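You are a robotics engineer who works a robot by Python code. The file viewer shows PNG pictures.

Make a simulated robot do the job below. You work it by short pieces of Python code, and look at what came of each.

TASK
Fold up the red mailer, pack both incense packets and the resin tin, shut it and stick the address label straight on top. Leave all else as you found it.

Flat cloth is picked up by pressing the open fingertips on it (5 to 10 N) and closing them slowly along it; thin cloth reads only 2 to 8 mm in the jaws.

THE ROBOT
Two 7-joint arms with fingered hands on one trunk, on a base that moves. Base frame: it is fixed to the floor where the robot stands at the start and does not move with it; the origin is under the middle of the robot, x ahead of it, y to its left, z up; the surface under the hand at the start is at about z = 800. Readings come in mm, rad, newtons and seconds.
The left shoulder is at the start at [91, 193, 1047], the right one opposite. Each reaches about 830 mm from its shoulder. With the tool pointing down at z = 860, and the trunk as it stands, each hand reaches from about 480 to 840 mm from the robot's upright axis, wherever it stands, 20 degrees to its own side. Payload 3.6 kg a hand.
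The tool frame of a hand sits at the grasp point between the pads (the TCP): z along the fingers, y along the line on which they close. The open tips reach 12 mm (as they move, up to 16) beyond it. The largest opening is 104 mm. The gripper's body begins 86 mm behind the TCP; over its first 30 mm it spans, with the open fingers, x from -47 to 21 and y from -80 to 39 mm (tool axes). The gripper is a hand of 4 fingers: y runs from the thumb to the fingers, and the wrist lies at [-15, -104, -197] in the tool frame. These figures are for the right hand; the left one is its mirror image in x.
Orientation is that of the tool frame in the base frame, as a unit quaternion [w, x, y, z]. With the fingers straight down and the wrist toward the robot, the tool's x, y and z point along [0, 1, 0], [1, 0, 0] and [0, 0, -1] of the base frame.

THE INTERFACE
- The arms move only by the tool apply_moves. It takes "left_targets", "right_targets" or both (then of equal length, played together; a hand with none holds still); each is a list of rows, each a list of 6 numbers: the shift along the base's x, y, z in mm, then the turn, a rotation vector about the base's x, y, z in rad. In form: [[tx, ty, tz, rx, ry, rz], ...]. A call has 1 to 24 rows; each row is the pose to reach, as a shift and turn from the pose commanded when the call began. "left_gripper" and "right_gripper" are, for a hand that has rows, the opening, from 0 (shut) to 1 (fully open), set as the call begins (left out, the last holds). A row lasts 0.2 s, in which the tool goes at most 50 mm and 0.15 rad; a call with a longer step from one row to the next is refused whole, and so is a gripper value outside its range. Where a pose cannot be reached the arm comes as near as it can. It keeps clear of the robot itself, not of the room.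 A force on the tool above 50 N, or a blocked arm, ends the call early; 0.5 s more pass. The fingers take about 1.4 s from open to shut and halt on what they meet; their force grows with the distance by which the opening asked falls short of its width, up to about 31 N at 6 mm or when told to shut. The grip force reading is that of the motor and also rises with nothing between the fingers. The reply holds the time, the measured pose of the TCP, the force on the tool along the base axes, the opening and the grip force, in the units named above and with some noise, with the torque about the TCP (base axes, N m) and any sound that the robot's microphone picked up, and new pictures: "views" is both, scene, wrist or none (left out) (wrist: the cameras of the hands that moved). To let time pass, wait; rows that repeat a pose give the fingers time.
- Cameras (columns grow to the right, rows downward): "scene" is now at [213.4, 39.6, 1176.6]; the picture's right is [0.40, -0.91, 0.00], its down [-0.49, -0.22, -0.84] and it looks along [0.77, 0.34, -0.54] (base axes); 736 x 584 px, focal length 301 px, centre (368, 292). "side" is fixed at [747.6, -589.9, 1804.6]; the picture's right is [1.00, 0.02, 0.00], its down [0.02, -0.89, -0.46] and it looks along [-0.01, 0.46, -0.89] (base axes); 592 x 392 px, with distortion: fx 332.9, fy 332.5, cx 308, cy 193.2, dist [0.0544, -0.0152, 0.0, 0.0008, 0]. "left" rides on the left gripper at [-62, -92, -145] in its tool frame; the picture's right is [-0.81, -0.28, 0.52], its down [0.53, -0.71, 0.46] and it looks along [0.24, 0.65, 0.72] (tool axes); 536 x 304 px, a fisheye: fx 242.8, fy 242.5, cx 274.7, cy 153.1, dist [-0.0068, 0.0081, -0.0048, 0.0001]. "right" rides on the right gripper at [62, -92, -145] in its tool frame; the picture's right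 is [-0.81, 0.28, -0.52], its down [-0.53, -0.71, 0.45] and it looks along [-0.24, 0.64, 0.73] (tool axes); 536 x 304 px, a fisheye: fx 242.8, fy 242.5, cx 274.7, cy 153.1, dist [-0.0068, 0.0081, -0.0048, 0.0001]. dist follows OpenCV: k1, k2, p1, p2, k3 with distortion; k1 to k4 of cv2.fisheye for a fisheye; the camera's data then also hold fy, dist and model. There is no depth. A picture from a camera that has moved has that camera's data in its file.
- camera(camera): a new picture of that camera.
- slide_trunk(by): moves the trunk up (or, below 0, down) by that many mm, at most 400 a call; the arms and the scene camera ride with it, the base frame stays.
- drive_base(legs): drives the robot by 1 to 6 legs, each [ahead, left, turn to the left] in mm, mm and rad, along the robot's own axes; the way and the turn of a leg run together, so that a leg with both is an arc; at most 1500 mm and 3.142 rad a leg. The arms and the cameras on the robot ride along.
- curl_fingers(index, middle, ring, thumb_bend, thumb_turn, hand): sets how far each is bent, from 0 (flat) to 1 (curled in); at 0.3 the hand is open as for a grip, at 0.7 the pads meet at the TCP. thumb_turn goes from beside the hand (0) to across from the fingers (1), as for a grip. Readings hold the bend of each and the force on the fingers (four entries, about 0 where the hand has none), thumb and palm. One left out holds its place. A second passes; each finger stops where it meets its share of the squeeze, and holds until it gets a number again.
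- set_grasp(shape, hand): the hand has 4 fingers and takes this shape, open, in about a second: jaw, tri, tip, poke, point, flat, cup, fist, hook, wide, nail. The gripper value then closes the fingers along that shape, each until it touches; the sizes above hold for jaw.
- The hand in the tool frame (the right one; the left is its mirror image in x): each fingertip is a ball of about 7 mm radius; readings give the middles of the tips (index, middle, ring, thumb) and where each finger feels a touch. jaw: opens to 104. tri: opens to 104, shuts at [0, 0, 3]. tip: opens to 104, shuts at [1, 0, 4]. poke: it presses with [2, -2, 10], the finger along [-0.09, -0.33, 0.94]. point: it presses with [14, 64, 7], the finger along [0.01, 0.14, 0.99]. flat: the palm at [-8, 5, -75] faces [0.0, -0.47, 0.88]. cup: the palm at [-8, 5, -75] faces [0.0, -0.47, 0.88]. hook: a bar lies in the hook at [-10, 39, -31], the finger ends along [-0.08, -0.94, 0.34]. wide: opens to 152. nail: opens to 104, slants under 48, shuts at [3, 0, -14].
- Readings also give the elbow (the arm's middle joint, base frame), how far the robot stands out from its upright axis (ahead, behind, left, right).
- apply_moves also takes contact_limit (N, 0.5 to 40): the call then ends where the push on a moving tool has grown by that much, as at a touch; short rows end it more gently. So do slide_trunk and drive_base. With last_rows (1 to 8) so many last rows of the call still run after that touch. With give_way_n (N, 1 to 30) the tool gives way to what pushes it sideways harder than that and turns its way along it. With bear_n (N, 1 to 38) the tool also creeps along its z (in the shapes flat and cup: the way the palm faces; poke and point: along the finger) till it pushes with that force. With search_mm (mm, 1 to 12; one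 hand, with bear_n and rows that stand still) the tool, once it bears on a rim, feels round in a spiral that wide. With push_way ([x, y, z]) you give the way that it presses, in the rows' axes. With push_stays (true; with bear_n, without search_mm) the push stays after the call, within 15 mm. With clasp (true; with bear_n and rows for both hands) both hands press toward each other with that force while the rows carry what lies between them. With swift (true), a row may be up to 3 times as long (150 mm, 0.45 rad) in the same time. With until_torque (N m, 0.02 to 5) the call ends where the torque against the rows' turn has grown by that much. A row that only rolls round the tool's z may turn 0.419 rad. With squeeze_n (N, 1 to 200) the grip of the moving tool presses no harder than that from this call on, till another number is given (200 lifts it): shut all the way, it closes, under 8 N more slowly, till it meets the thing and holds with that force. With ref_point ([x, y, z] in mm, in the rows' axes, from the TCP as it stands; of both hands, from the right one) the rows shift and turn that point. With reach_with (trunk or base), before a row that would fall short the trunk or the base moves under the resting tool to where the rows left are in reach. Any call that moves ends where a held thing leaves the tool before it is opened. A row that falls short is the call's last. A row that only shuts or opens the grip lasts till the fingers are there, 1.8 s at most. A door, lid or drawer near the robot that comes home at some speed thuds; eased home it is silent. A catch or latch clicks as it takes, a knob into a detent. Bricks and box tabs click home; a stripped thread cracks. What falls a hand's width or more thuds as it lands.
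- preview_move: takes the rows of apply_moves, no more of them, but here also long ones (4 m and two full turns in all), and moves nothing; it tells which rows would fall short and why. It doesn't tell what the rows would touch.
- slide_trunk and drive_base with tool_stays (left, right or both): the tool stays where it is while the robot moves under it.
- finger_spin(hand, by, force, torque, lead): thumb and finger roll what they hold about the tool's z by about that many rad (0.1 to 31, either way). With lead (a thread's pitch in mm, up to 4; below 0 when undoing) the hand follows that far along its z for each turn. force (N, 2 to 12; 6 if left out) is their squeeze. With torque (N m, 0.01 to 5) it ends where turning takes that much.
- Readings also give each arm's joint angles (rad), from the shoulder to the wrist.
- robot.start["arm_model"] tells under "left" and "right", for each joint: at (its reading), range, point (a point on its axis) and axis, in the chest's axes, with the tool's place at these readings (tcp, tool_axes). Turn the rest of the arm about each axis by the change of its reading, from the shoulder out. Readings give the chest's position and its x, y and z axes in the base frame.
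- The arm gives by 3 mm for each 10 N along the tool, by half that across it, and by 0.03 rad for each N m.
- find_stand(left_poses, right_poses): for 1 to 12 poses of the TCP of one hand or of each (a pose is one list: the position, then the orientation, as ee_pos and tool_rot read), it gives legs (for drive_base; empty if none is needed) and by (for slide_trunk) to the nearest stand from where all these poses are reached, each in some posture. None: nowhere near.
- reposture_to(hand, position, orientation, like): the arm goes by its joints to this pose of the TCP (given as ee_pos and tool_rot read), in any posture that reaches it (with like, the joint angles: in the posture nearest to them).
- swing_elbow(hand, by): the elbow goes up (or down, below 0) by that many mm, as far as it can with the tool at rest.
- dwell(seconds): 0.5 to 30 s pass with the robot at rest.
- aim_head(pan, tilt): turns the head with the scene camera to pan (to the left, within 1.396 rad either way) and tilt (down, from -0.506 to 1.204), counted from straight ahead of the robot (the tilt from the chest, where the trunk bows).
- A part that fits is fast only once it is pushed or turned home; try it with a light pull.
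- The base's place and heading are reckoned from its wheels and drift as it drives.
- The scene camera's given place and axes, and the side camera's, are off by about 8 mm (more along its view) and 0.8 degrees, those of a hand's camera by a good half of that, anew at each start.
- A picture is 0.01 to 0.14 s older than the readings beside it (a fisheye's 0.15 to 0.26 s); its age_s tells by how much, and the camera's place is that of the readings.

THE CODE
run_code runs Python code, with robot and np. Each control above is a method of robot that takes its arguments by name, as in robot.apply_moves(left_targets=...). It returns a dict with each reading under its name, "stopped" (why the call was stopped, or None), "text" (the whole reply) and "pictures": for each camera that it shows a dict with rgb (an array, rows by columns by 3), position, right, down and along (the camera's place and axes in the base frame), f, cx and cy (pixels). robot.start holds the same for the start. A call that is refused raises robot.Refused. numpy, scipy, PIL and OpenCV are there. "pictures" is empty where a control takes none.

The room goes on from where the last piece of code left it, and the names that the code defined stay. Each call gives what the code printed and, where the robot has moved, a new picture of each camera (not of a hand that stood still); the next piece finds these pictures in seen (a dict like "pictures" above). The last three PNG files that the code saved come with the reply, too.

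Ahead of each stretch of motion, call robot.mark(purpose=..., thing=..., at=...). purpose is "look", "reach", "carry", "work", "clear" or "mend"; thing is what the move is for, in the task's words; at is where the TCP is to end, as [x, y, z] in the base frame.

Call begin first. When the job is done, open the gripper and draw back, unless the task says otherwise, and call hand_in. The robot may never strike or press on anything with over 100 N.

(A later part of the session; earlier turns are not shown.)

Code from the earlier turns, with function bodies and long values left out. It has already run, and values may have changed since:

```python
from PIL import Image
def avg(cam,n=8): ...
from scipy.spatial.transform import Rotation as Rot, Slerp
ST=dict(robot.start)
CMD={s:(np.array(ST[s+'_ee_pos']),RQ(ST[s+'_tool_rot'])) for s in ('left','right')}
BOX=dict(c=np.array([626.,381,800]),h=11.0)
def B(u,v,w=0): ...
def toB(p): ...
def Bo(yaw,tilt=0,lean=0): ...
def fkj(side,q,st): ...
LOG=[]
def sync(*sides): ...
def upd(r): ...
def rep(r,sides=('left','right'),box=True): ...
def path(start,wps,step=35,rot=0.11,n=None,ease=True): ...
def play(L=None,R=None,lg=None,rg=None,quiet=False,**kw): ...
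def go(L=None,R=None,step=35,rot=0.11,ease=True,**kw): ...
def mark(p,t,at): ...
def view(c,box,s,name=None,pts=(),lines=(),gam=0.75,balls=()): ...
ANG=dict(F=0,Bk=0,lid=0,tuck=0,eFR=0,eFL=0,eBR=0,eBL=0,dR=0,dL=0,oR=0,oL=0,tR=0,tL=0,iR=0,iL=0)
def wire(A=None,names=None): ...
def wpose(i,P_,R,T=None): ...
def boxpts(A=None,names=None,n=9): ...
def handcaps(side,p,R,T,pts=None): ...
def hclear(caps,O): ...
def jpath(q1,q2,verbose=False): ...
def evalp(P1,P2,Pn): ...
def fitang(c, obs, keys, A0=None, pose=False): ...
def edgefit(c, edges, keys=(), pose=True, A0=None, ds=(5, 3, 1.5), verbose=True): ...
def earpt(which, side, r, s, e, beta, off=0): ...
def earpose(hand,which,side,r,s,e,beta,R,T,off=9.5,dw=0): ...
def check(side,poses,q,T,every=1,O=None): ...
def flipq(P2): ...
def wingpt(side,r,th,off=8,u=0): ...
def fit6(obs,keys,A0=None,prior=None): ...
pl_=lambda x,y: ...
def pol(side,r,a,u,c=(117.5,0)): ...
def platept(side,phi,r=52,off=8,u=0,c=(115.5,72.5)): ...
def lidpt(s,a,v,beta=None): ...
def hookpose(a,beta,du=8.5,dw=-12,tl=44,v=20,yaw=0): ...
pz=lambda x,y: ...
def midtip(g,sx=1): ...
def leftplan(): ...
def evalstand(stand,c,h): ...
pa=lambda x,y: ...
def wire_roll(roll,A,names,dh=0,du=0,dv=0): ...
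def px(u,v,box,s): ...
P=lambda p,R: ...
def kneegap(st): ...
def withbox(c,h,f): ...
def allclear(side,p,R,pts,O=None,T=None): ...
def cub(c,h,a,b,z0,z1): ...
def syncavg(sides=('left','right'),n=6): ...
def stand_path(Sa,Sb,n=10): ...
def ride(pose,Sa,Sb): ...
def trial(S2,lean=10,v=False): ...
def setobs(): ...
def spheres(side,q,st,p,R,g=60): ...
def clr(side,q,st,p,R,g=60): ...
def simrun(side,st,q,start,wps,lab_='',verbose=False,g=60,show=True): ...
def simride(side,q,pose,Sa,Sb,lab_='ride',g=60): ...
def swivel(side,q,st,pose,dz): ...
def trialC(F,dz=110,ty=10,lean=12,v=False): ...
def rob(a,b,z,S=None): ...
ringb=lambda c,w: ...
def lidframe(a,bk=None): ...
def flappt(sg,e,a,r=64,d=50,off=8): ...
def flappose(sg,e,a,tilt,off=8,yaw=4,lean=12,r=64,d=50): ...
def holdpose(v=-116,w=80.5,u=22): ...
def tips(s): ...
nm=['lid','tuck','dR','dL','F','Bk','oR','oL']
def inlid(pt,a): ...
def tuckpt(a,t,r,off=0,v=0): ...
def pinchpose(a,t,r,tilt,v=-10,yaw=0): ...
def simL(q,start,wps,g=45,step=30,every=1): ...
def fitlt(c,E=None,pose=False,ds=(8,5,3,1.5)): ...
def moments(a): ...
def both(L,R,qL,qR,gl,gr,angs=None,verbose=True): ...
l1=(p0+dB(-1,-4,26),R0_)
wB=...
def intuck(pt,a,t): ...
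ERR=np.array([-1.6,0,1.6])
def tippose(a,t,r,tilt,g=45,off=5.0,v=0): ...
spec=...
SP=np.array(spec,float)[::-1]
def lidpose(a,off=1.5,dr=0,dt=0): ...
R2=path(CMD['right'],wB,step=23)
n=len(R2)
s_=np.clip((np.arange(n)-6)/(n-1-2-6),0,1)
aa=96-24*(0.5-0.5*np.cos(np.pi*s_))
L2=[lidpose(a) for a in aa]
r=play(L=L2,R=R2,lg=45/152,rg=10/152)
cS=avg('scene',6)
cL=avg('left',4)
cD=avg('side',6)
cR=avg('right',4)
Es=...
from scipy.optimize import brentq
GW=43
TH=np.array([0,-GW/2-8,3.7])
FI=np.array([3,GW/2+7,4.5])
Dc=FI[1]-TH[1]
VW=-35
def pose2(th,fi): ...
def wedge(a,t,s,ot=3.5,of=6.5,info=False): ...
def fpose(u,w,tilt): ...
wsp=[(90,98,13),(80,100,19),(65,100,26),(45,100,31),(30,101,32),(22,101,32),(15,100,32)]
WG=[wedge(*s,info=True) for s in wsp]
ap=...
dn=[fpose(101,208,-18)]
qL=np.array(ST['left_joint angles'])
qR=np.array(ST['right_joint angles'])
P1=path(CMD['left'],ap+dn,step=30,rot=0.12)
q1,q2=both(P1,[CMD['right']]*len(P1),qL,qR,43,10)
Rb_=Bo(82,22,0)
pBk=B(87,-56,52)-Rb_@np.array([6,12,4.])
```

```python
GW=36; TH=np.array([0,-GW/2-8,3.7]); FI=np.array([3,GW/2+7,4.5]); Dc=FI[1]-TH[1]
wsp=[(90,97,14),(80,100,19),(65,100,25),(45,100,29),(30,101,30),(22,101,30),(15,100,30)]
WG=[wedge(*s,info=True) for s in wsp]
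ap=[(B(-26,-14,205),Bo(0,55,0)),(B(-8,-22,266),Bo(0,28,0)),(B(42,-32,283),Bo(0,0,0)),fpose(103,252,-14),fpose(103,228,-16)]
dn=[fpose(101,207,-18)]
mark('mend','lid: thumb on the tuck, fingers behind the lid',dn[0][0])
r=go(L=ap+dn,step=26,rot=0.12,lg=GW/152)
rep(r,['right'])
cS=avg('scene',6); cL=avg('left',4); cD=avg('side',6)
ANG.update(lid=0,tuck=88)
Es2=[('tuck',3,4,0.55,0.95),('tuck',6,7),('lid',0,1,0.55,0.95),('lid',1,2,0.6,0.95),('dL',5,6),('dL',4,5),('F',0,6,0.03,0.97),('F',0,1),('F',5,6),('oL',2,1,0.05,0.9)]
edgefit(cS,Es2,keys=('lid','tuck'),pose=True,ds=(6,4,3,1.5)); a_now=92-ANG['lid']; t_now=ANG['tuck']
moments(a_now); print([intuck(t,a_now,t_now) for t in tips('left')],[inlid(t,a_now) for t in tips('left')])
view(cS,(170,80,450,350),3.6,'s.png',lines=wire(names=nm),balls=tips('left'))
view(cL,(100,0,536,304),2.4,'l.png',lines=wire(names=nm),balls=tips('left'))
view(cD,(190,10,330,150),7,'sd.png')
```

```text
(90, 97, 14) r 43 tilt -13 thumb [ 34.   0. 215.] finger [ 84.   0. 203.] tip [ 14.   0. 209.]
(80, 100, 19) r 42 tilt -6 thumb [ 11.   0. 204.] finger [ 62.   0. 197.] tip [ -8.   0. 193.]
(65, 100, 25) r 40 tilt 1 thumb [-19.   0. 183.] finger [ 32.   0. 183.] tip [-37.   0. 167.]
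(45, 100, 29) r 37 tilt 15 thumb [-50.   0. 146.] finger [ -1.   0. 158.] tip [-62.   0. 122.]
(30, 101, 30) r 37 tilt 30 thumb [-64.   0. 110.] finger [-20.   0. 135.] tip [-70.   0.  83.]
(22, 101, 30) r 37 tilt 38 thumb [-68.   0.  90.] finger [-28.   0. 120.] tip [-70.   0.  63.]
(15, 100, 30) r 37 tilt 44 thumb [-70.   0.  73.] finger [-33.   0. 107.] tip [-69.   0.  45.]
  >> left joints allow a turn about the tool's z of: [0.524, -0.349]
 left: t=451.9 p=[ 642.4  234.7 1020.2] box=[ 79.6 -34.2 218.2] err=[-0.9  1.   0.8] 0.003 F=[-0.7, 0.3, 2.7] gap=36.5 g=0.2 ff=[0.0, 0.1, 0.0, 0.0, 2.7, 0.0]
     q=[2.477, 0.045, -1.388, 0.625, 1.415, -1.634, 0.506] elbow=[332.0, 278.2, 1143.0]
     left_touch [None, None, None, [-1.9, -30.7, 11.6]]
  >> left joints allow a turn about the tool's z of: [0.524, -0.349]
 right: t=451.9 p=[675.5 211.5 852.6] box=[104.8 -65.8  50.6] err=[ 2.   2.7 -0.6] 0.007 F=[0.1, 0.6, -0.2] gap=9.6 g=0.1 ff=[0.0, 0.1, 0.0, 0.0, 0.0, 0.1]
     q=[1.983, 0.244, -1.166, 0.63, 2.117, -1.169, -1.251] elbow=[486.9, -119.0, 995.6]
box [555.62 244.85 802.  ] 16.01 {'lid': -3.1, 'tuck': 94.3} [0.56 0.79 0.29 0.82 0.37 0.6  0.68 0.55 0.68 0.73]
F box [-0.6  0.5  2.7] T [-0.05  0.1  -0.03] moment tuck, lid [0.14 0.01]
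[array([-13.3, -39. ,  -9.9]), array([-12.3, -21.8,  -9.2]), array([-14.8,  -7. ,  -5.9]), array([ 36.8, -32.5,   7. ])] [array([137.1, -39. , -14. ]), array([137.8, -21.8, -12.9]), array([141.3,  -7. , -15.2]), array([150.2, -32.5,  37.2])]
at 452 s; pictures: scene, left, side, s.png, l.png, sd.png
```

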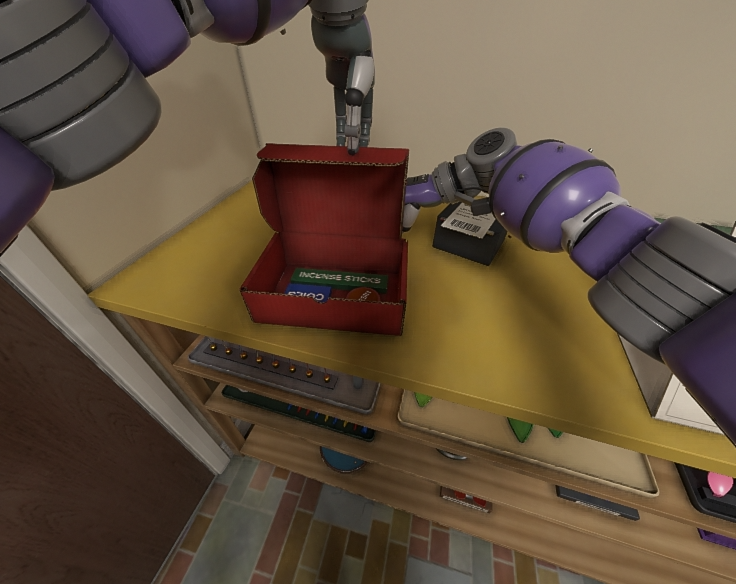

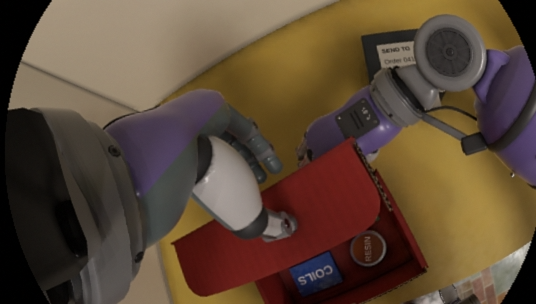

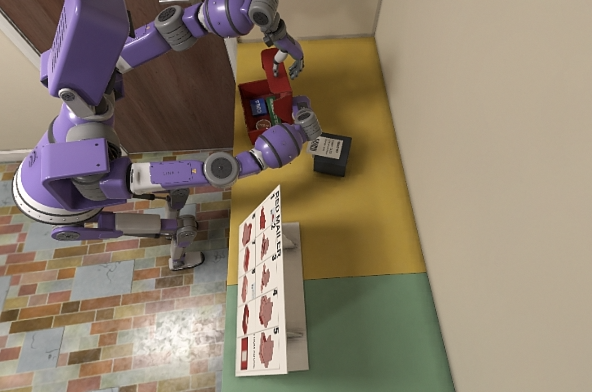

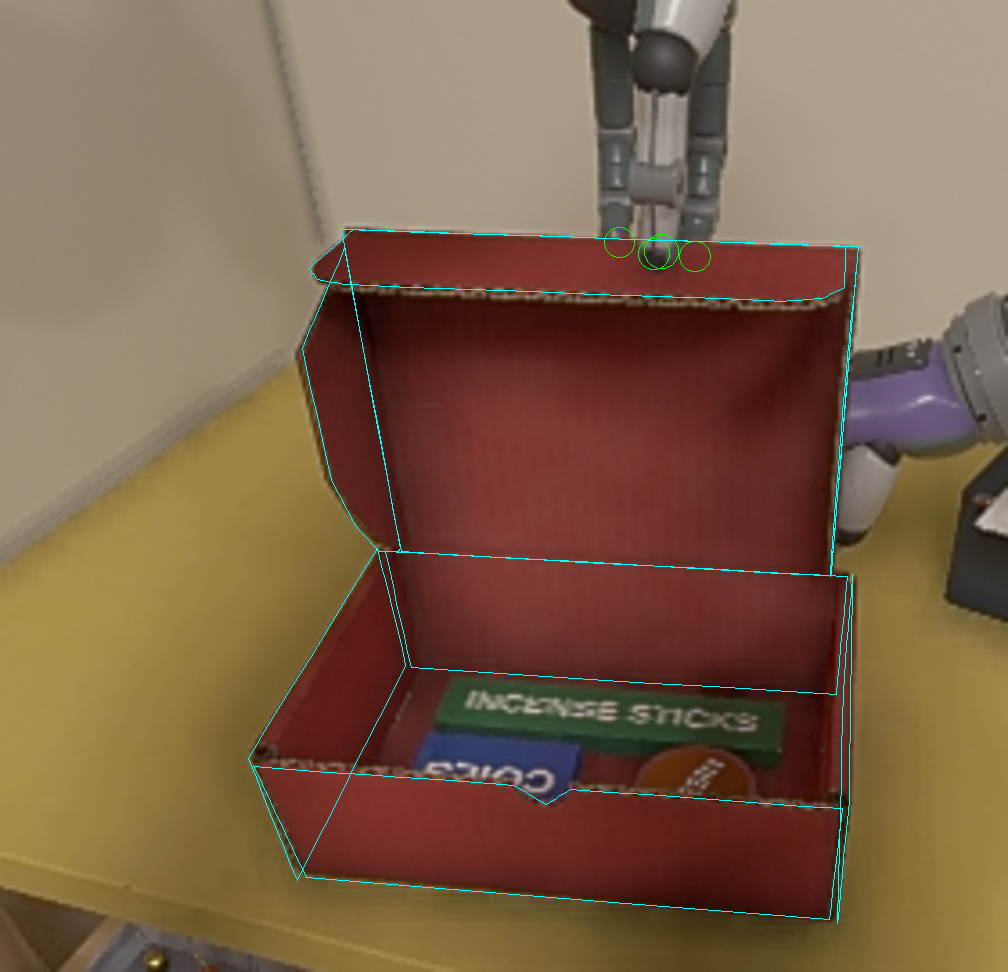

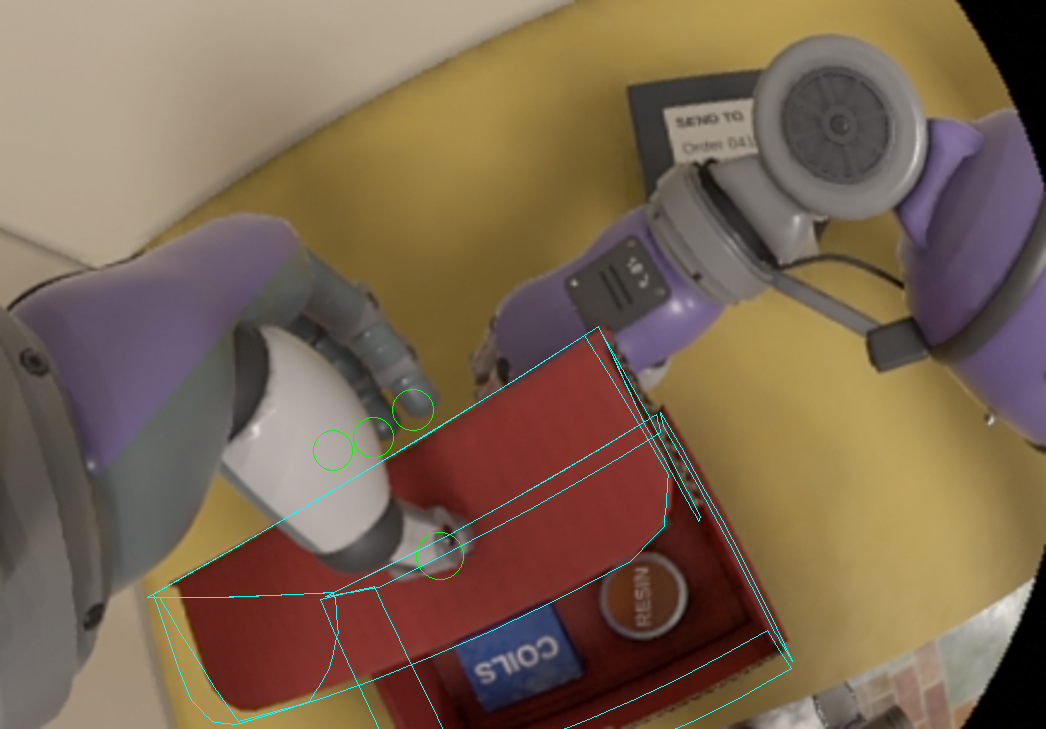

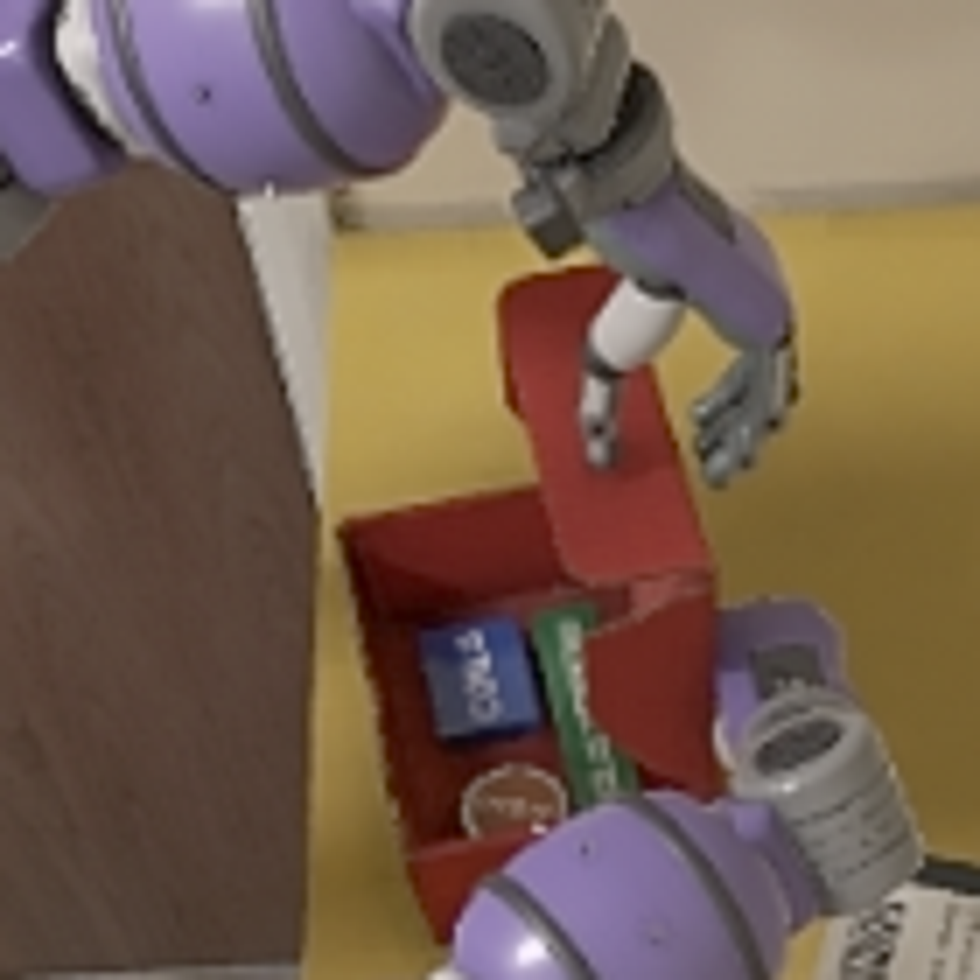

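```python
def wg(a,t=None,s=None):
    t=np.interp(a,[15,22,30,80,90],[100,101,101,101,99]) if t is None else t
    s=np.interp(a,[30,45,65,80,90],[30,29,25,19,14]) if s is None else s
    return wedge(a,t,s,ot=6.5,of=7.5)
for a in (90,80,65,45,30,22): wedge(a,101,np.interp(a,[30,45,65,80,90],[30,29,25,19,14]),6.5,7.5,True)
Rb_=Bo(82,22,0); pBk=B(87,-56,52)-Rb_@np.array([6,12,4.])-np.array([2,2.7,-0.6])
aa=[92,88.5,84,79.5,75,71,67.5,65]
L3=[wg(min(a,90)) for a in aa]; L3[0]=((CMD['left'][0]*0.4+L3[0][0]*0.6),Bo(0,-16,0)); L3[1]=wg(88.5)
fr=[0,0,0.1,0.3,0.55,0.8,0.95,1]; sl=Slerp([0,1],Rot.from_matrix([CMD['right'][1],Rb_]))
R3=[(CMD['right'][0]+(pBk-CMD['right'][0])*f,sl(f).as_matrix()) for f in fr]
mark('work','shut the lid',wg(15)[0])
r=play(L=L3,R=R3)
def look(a,t,E,pose=True):
    global cS,cL,cD,cR,a_now,t_now
    cS=avg('scene',6); cL=avg('left',4); cD=avg('side',6); cR=avg('right',4)
    ANG.update(lid=92-a,tuck=t)
    if E: edgefit(cS,E,keys=('lid','tuck'),pose=pose,ds=(6,4,3,1.5))
    a_now=92-ANG['lid']; t_now=ANG['tuck']
    moments(a_now); print(a_now,'thumb',intuck(tips('left')[3],a_now,t_now),'fingers',[inlid(t,a_now) for t in tips('left')[:3]],'right',toB(tips('right')[0]).round(1))
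    view(cS,(170,80,450,350),3.6,'s.png',lines=wire(names=nm),balls=tips('left'))
    view(cR,(0,0,536,304),2,'r.png',lines=wire(names=nm),balls=tips('right'))
    view(cL,(100,0,536,304),2.4,'l.png',lines=wire(names=nm),balls=tips('left'))
look(65,101,[('lid',0,1,0.75,0.98),('lid',1,2,0.03,0.15),('lid',1,2,0.6,0.95),('dL',5,6),('dL',4,5),('tuck',3,4,0.55,0.95),('F',0,6,0.03,0.97),('F',0,1),('F',5,6),('oL',2,1,0.5,0.95)])
```

```text
(90, 101, np.float64(14.0)) r 41 tilt -13 thumb [ 36.   0. 215.] finger [ 85.   0. 203.] tip [ 15.   0. 205.]
(80, 101, np.float64(19.0)) r 40 tilt -10 thumb [ 13.   0. 207.] finger [ 63.   0. 197.] tip [ -8.   0. 192.]
(65, 101, np.float64(25.0)) r 37 tilt -3 thumb [-18.   0. 187.] finger [ 33.   0. 184.] tip [-36.   0. 166.]
(45, 101, np.float64(29.0)) r 34 tilt 11 thumb [-50.   0. 150.] finger [  0.   0. 159.] tip [-62.   0. 121.]
(30, 101, np.float64(30.0)) r 33 tilt 25 thumb [-66.   0. 115.] finger [-19.   0. 135.] tip [-70.   0.  83.]
(22, 101, np.float64(30.0)) r 33 tilt 33 thumb [-71.   0.  94.] finger [-27.   0. 121.] tip [-70.   0.  63.]
  >> left joints allow a turn about the tool's z of: [1.92, -1.745]
  >> right joints allow a turn about the tool's z of: [0.524, -0.349]
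 left: t=454.0 p=[574.  211.2 990.7] box=[  8.4 -37.4 188.7] err=[-0.9 -2.3  0.9] 0.003 F=[-0.4, -0.7, 3.3] gap=35.7 g=0.1 ff=[0.1, 0.1, 0.0, 0.1, 3.5, 0.0]
     q=[2.45, 0.464, -1.463, 1.625, 1.285, -1.508, 1.089] elbow=[271.4, 391.2, 1128.2]
     left_touch [None, None, None, [0.2, -22.7, 7.0]]
 right: t=454.0 p=[662.9 203.2 853. ] box=[ 91.6 -69.6  51. ] err=[ 2.5  2.5 -0.8] 0.002 F=[0.0, 0.6, -0.2] gap=9.6 g=0.1 ff=[0.1, 0.0, 0.1, 0.0, 0.5, 0.0]
     q=[1.937, 0.374, -1.182, 0.906, 2.077, -1.052, -1.1] elbow=[485.3, -155.9, 982.6]
     right_touch [None, None, None, [9.7, -29.6, -33.4]]
box [556.04 245.65 802.  ] 16.21 {'lid': 26.5, 'tuck': 111.3} [0.63 0.78 0.73 0.59 0.64 0.   0.62 0.52 0.68 0.76]
F box [-0.6 -0.6  3.3] T [-0.04  0.06 -0.02] moment tuck, lid [0.11 0.23]
65.5179835297679 thumb [ 38.7 -38.9  13.5] fingers [array([120.7, -43.6,  -6. ]), array([121.6, -26.4,  -5.2]), array([124.4, -11.6,  -8.4])] right [ 86.5 -57.1  51.7]
at 454 s; pictures: scene, right, left, side, s.png, r.png, l.png
```

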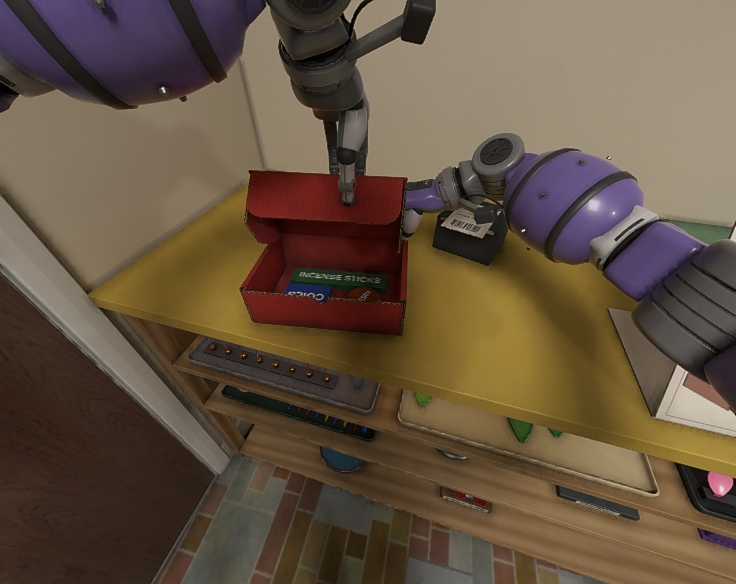

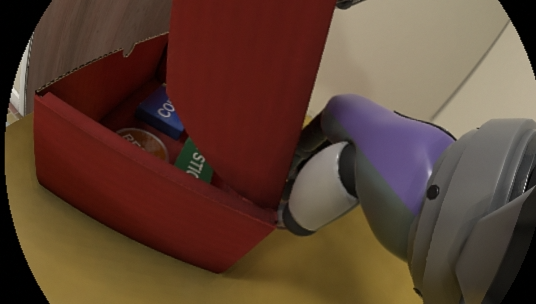

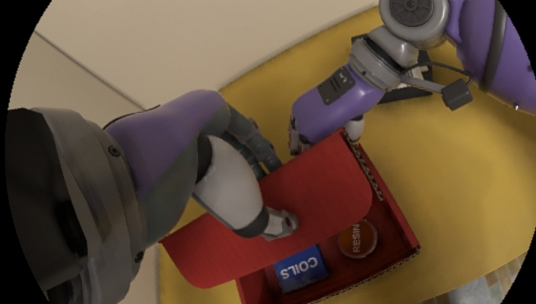

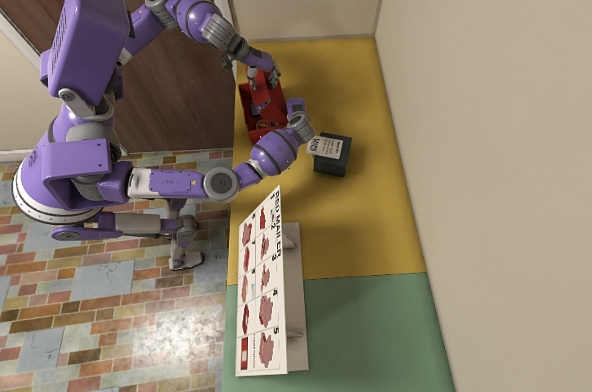

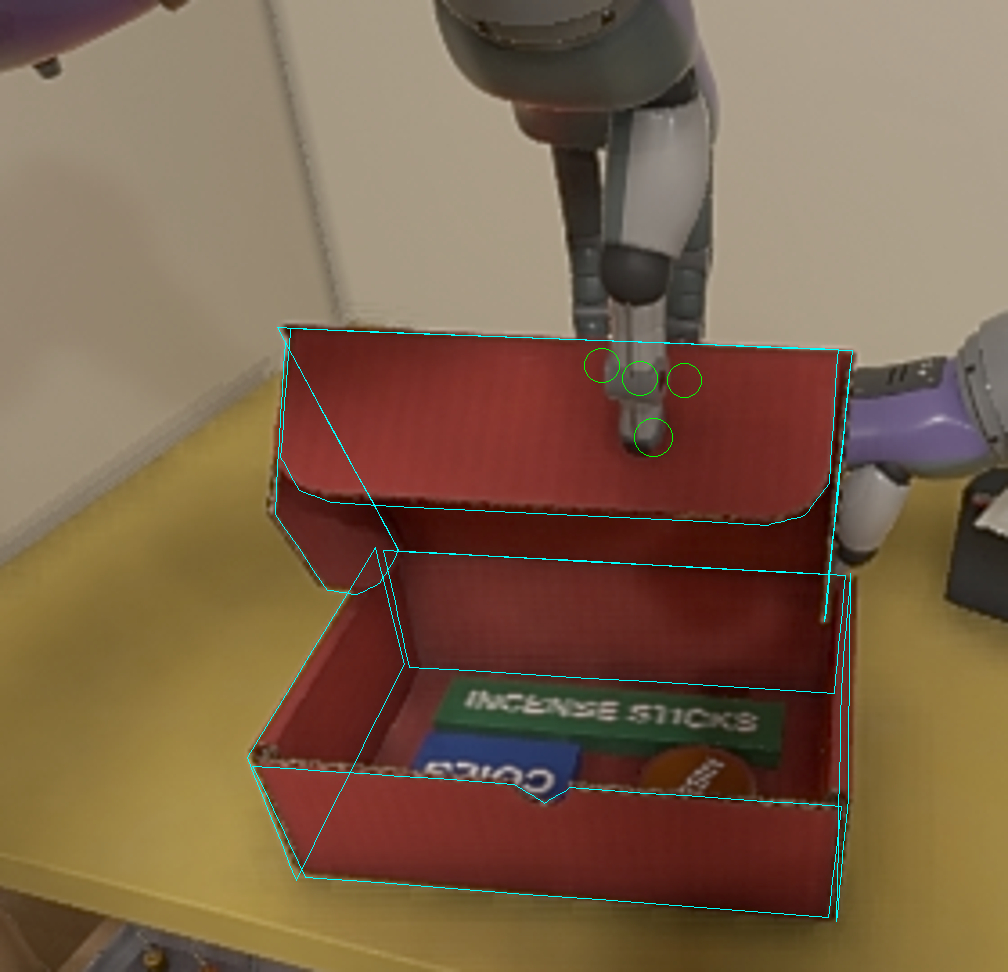

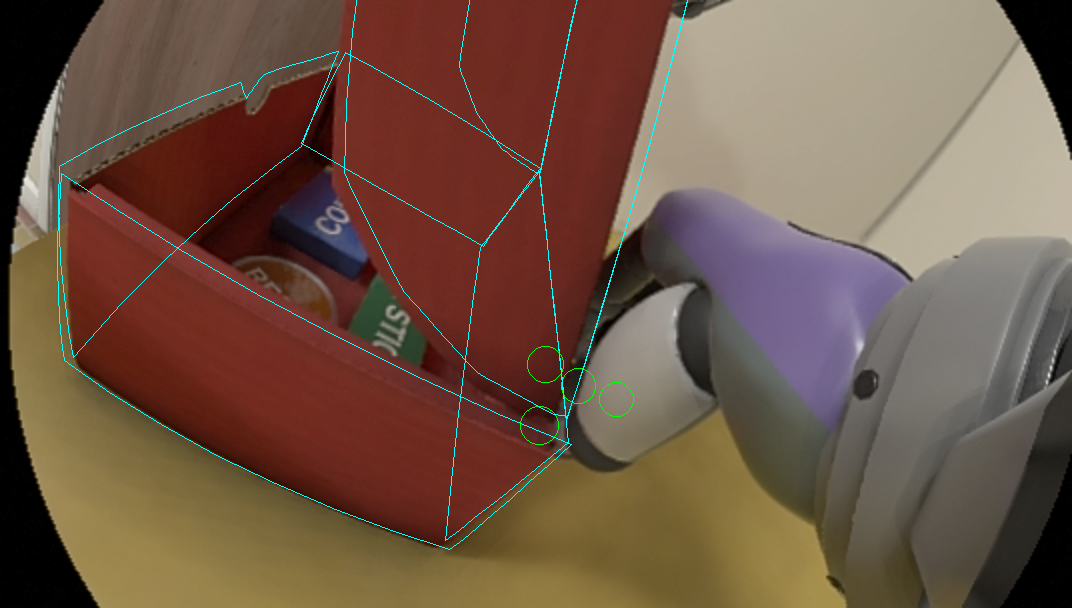

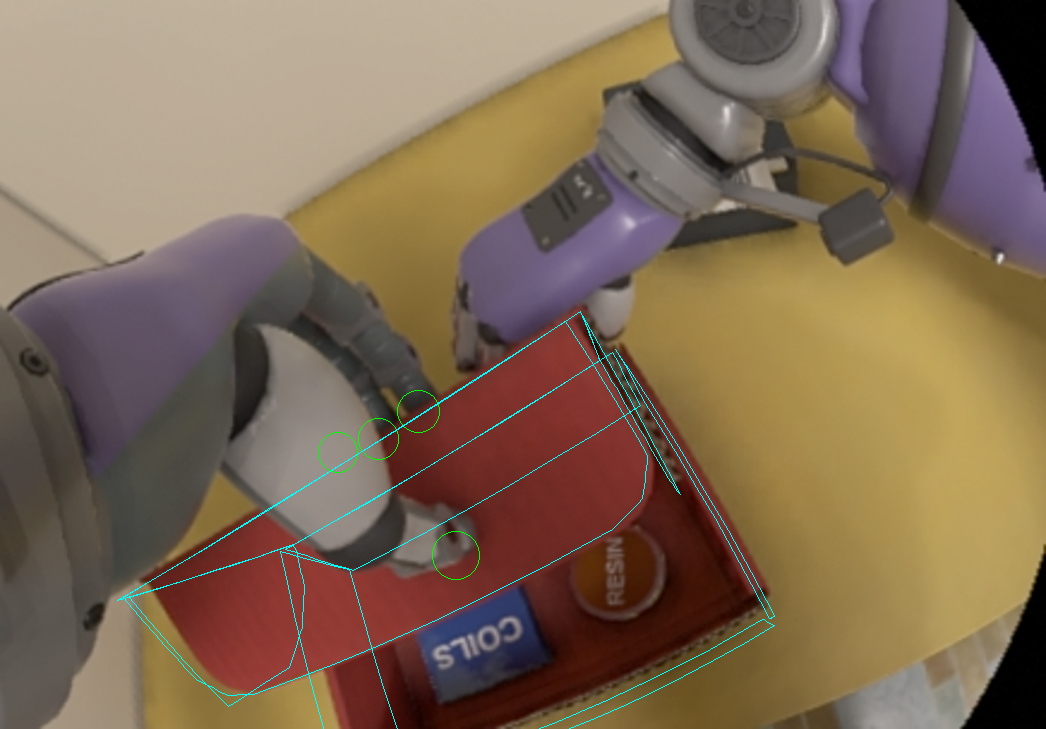

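```python
r=play(L=[wg(a) for a in (62.5,59.5,56.5,53.5,50.5,47.5,44.5,42)],contact_limit=8)
rep(r,['right'])
look(42,101,[('lid',1,2,0.03,0.2),('lid',1,2,0.65,0.95),('tuck',0,1),('tuck',6,7),('F',0,6,0.03,0.97),('F',0,1),('F',5,6),('lid',2,3,0.05,0.3)] and None)
view(cD,(190,30,330,170),7,'sd.png')
view(cS,(200,130,450,350),4.2,'s.png',lines=wire(names=['tuck','lid']),balls=tips('left'))
view(cR,(0,0,536,304),2,'r.png')
```

```text
>> left joints allow a turn about the tool's z of: [3.84, -1.92]
 left: t=456.6 p=[537.9 201.2 955.9] box=[-29.8 -37.6 153.9] err=[-1.  -2.6  2.5] 0.008 F=[-2.6, -2.1, 3.5] gap=37.1 g=0.0 ff=[0.7, 1.6, 0.0, 0.0, 3.8, 0.1]
     q=[2.403, 0.607, -1.552, 2.093, 0.911, -1.484, 1.454] elbow=[246.7, 424.6, 1104.3]
     left_touch [[-5.1, 20.6, 5.8], [13.1, 21.1, 8.3], None, [0.2, -22.8, 7.6]]
  >> left joints allow a turn about the tool's z of: [3.84, -1.92]
 right: t=456.6 p=[662.7 203.  853.3] box=[ 90.5 -70.7  51.3] err=[ 2.3  2.3 -0.5] 0.002 F=[0.9, 0.8, 0.6] gap=10.3 g=0.1 ff=[0.2, 0.1, 0.0, 0.0, 0.9, 0.0]
     q=[1.939, 0.375, -1.182, 0.909, 2.077, -1.052, -1.098] elbow=[487.7, -158.3, 985.8]
     right_touch [None, None, None, [8.6, -28.7, -32.8]]
F box [-3.1 -1.3  3.5] T [0.03 0.03 0.02] moment tuck, lid [0.06 0.14]
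42 thumb [ 33.8 -38.6   8.6] fingers [array([118.1, -43. ,  -9. ]), array([117.2, -25.9,  -9.4]), array([120.9, -10.9, -11.2])] right [ 86.2 -57.2  52. ]
at 457 s; pictures: scene, left, side, sd.png, s.png, r.png
```

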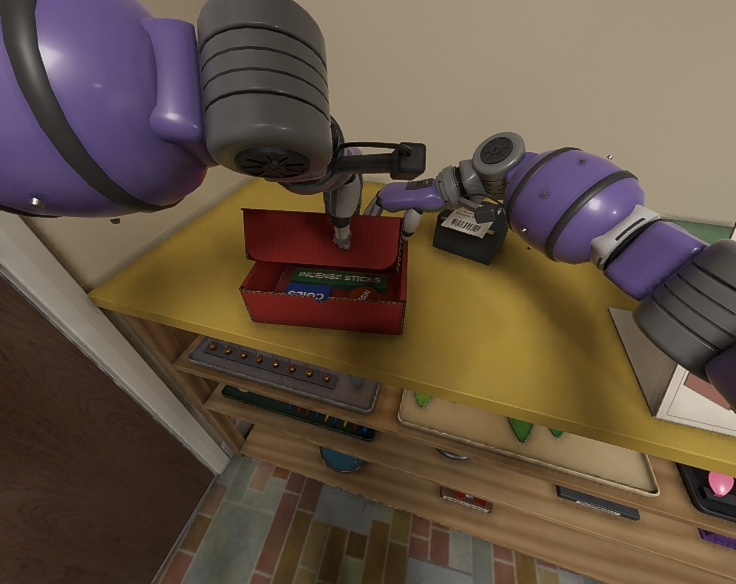

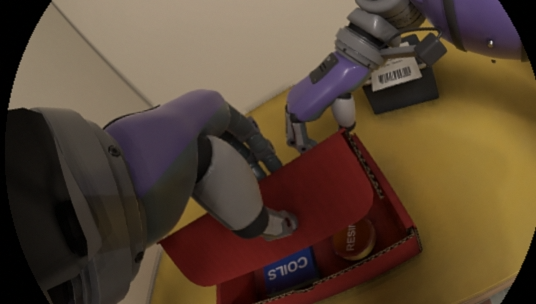

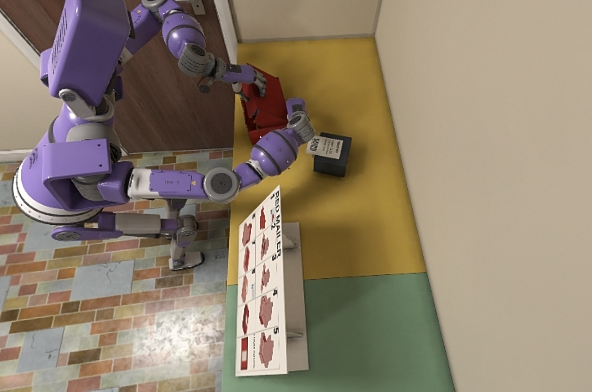

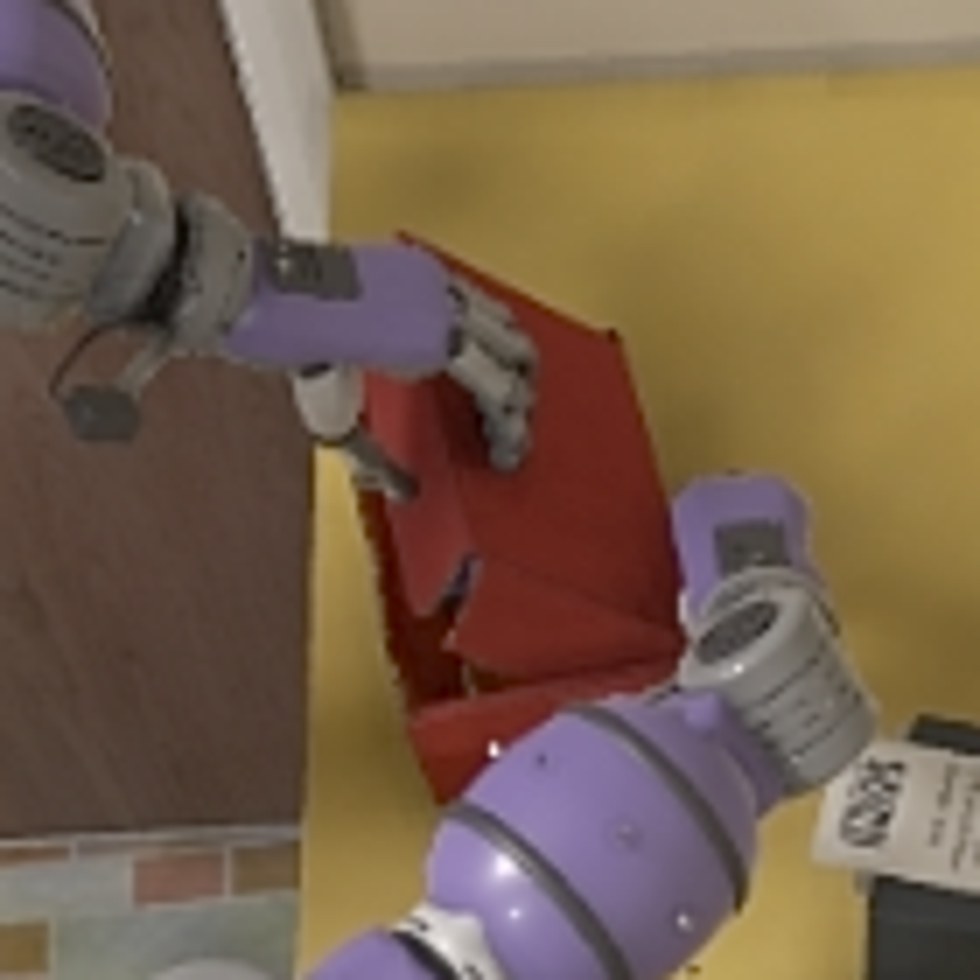

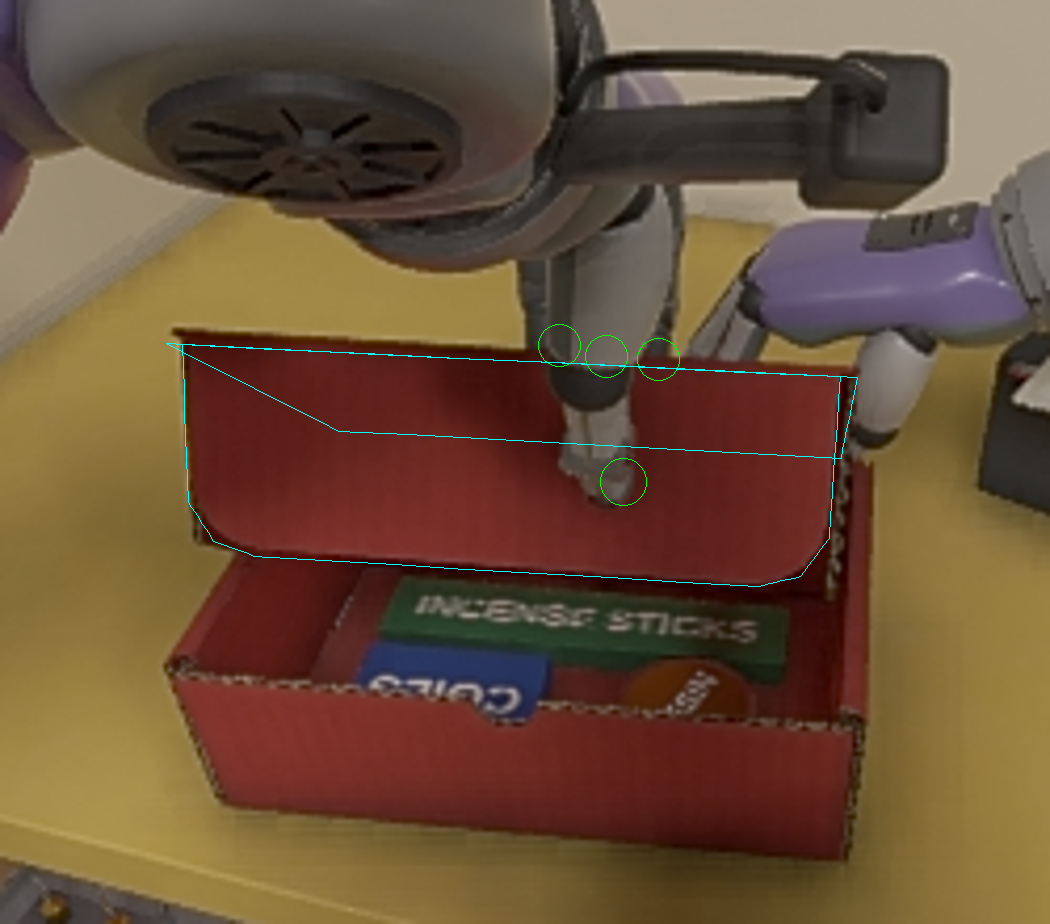

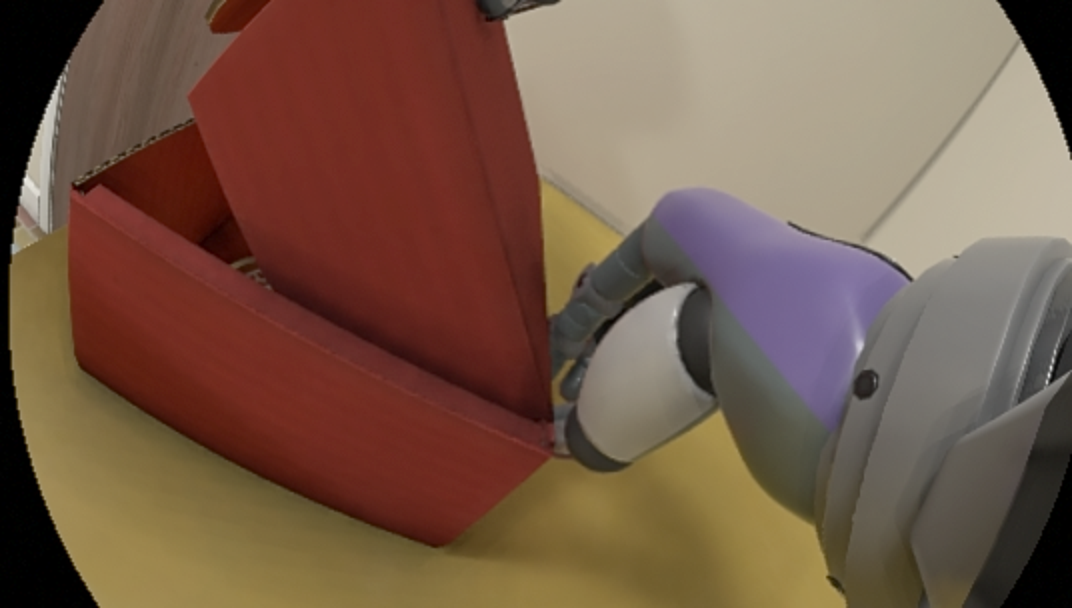

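```python
ANG.update(lid=92-43.5,tuck=103,dL=90)
edgefit(cS,[('lid',1,2,0.03,0.2),('lid',1,2,0.62,0.95),('tuck',6,7),('F',0,1),('F',5,6),('base',0,1,0.1,0.9)],keys=('lid',),pose=False,ds=(3,1.5))
print(92-ANG['lid'])
I1=view(cS,(232,195,312,315),8,None,gam=0.5); I2=view(cS,(232,195,312,315),8,None,gam=0.5,lines=wire(names=['tuck','lid','dL','oL','F']))
I=Image.new('RGB',(1280,960)); I.paste(I1,(0,0)); I.paste(I2,(640,0)); I.save('s.png')
view(cL,(130,100,450,304),3.6,'l.png',gam=0.55,lines=wire(names=['tuck','F']))
view(cR,(0,0,300,220),3.6,'r.png',gam=0.6,lines=wire(names=['tuck','F','dR','oR']))
```

```text
box [556.04 245.65 802.  ] 16.21 {'lid': 48.6} [0.74 0.76 0.81 0.53 0.68 0.66]
43.4375
at 457 s; pictures: s.png, l.png, r.png
```

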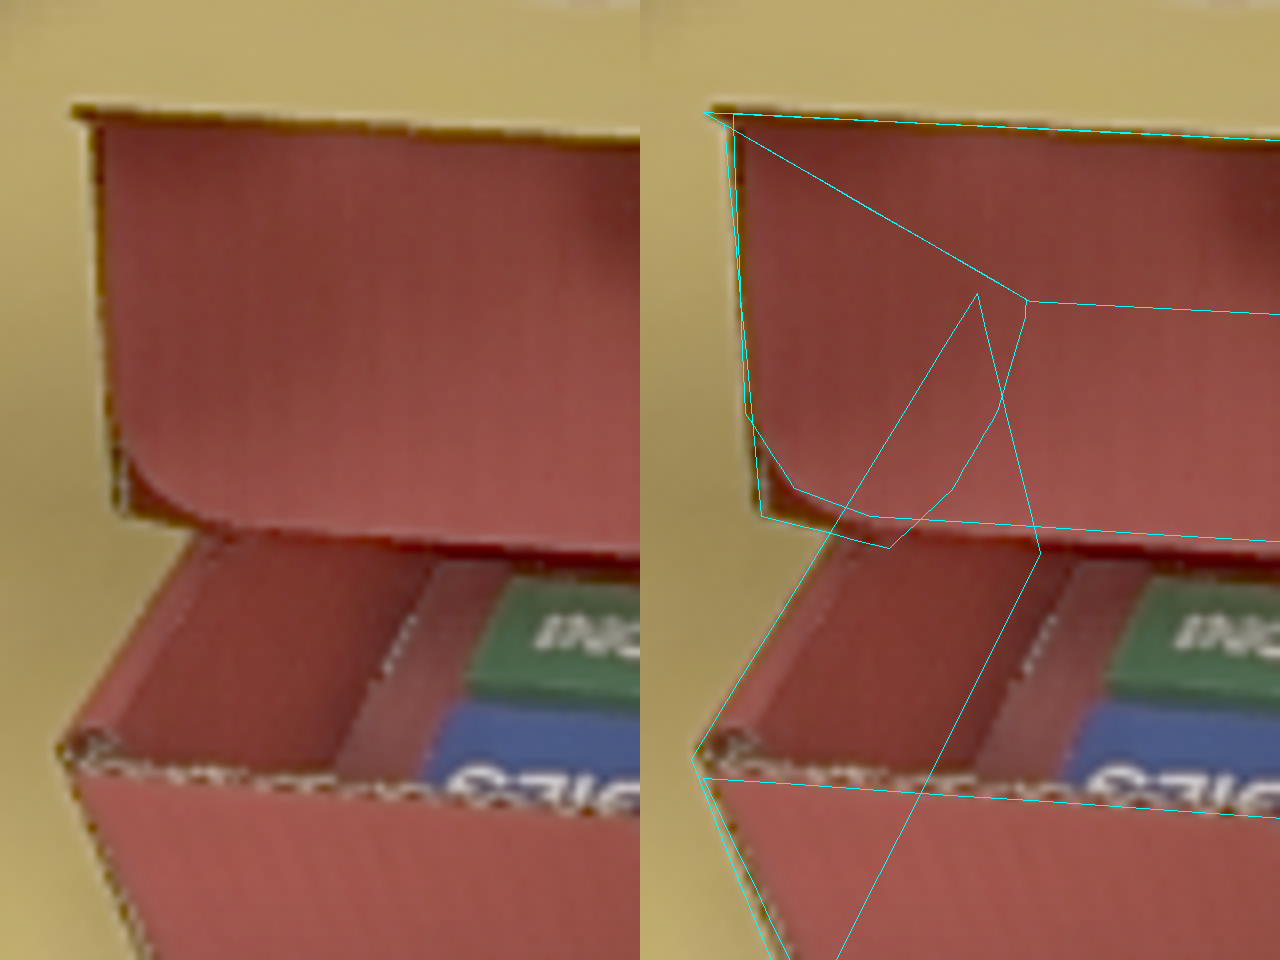

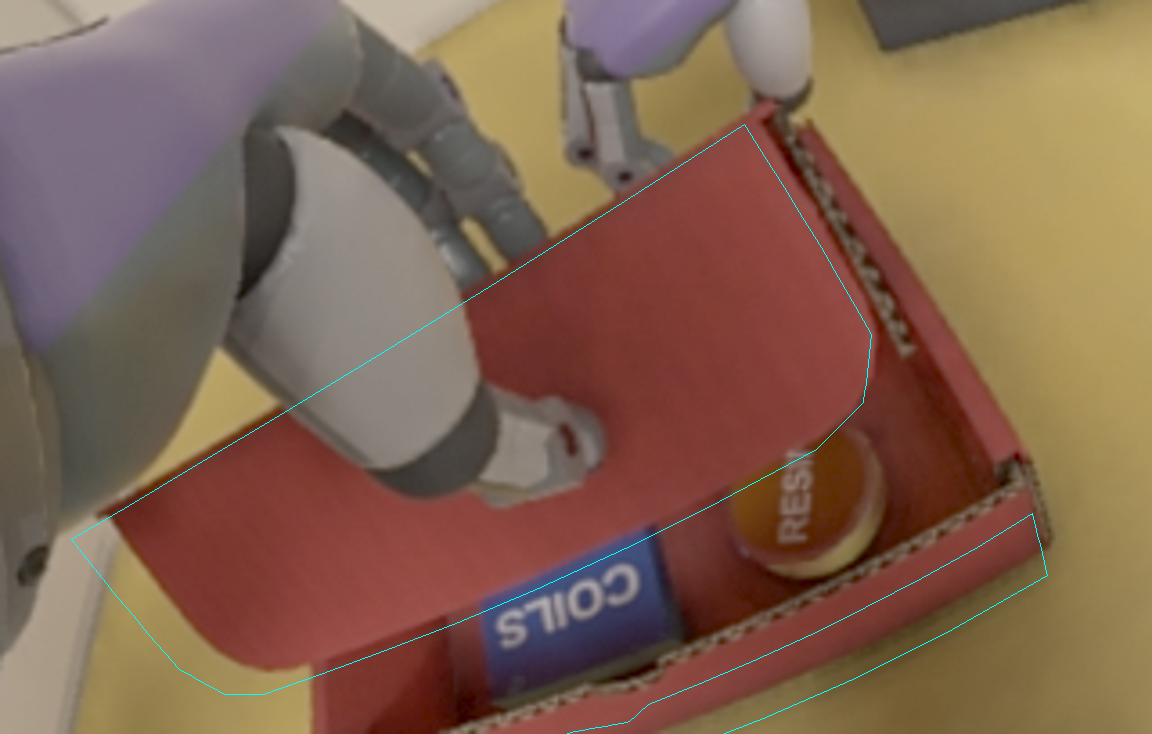

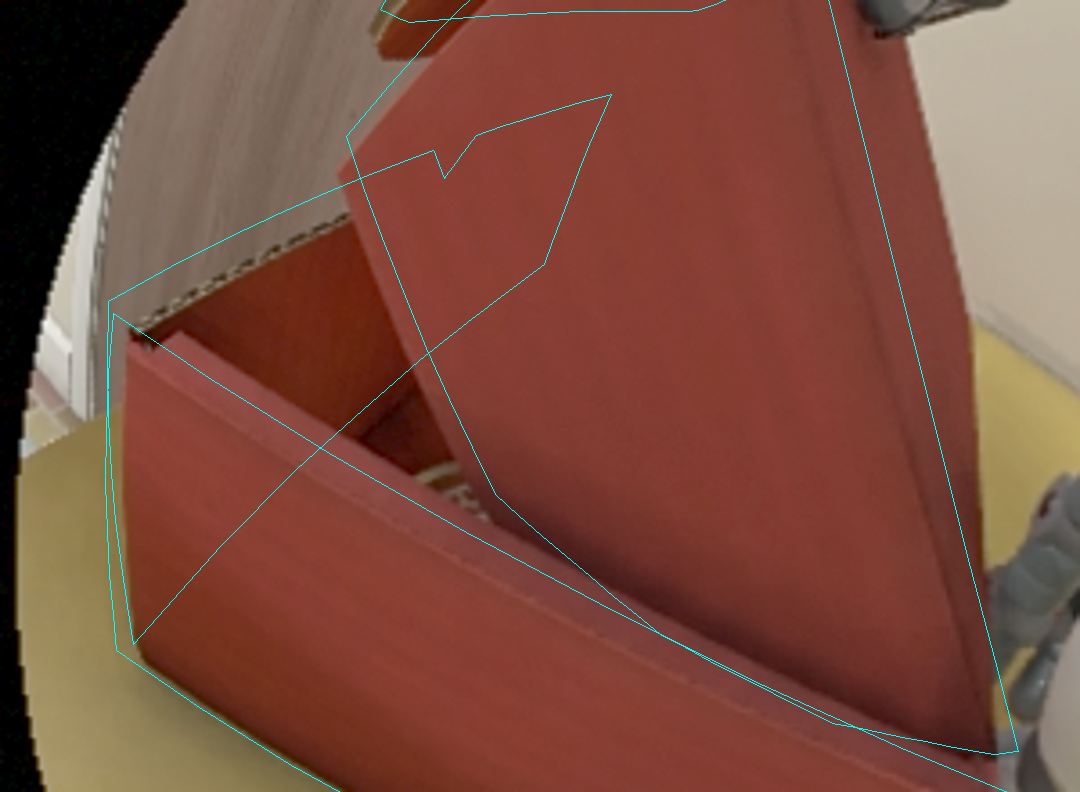

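```python
r=play(L=[wg(a) for a in (39.5,37,34.5,32,29.5,27,24.5)],contact_limit=6)
rep(r,['right'])
look(26,101,None)
view(cS,(200,160,450,350),4.2,'s.png',lines=wire(names=['lid']),balls=tips('left'),gam=0.6)
view(cR,(0,0,300,220),3.6,'r.png',gam=0.6)
view(cL,(130,100,500,304),3.2,'l.png',gam=0.55)
```

```text
>> left joints allow a turn about the tool's z of: [1.222, -1.222]
 left: t=458.8 p=[517.  198.7 917.8] box=[-50.6 -34.2 115.8] err=[-3.5  0.3  0.2] 0.004 F=[-1.6, -1.0, 2.4] gap=35.7 g=0.0 ff=[1.2, 2.2, 0.0, 0.0, 4.0, 0.0]
     q=[2.267, 0.637, -1.714, 2.346, 0.382, -1.588, 1.695] elbow=[240.1, 432.1, 1070.9]
     left_touch [[-5.1, 19.5, 6.2], [12.6, 21.3, 10.4], None, [0.9, -22.3, 7.0]]
  >> left joints allow a turn about the tool's z of: [1.222, -1.222]
 right: t=458.8 p=[662.4 203.2 853. ] box=[ 90.3 -70.4  51. ] err=[ 2.   2.5 -0.8] 0.002 F=[1.1, 0.2, 0.6] gap=10.3 g=0.1 ff=[0.0, 0.1, 0.0, 0.1, 1.1, 0.0]
     q=[1.929, 0.37, -1.182, 0.897, 2.079, -1.051, -1.11] elbow=[485.6, -155.3, 987.2]
     right_touch [None, None, None, [8.8, -28.8, -32.5]]
F box [-1.8 -0.5  2.4] T [0.02 0.04 0.04] moment tuck, lid [0.06 0.26]
26 thumb [ 38.6 -32.9   8.4] fingers [array([117.3, -39.1,  -2.8]), array([117.8, -24.1,  -3.4]), array([120.5,  -7.8,  -5.9])] right [ 86.  -56.9  51.7]
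at 459 s; pictures: scene, left, side, s.png, r.png, l.png
```

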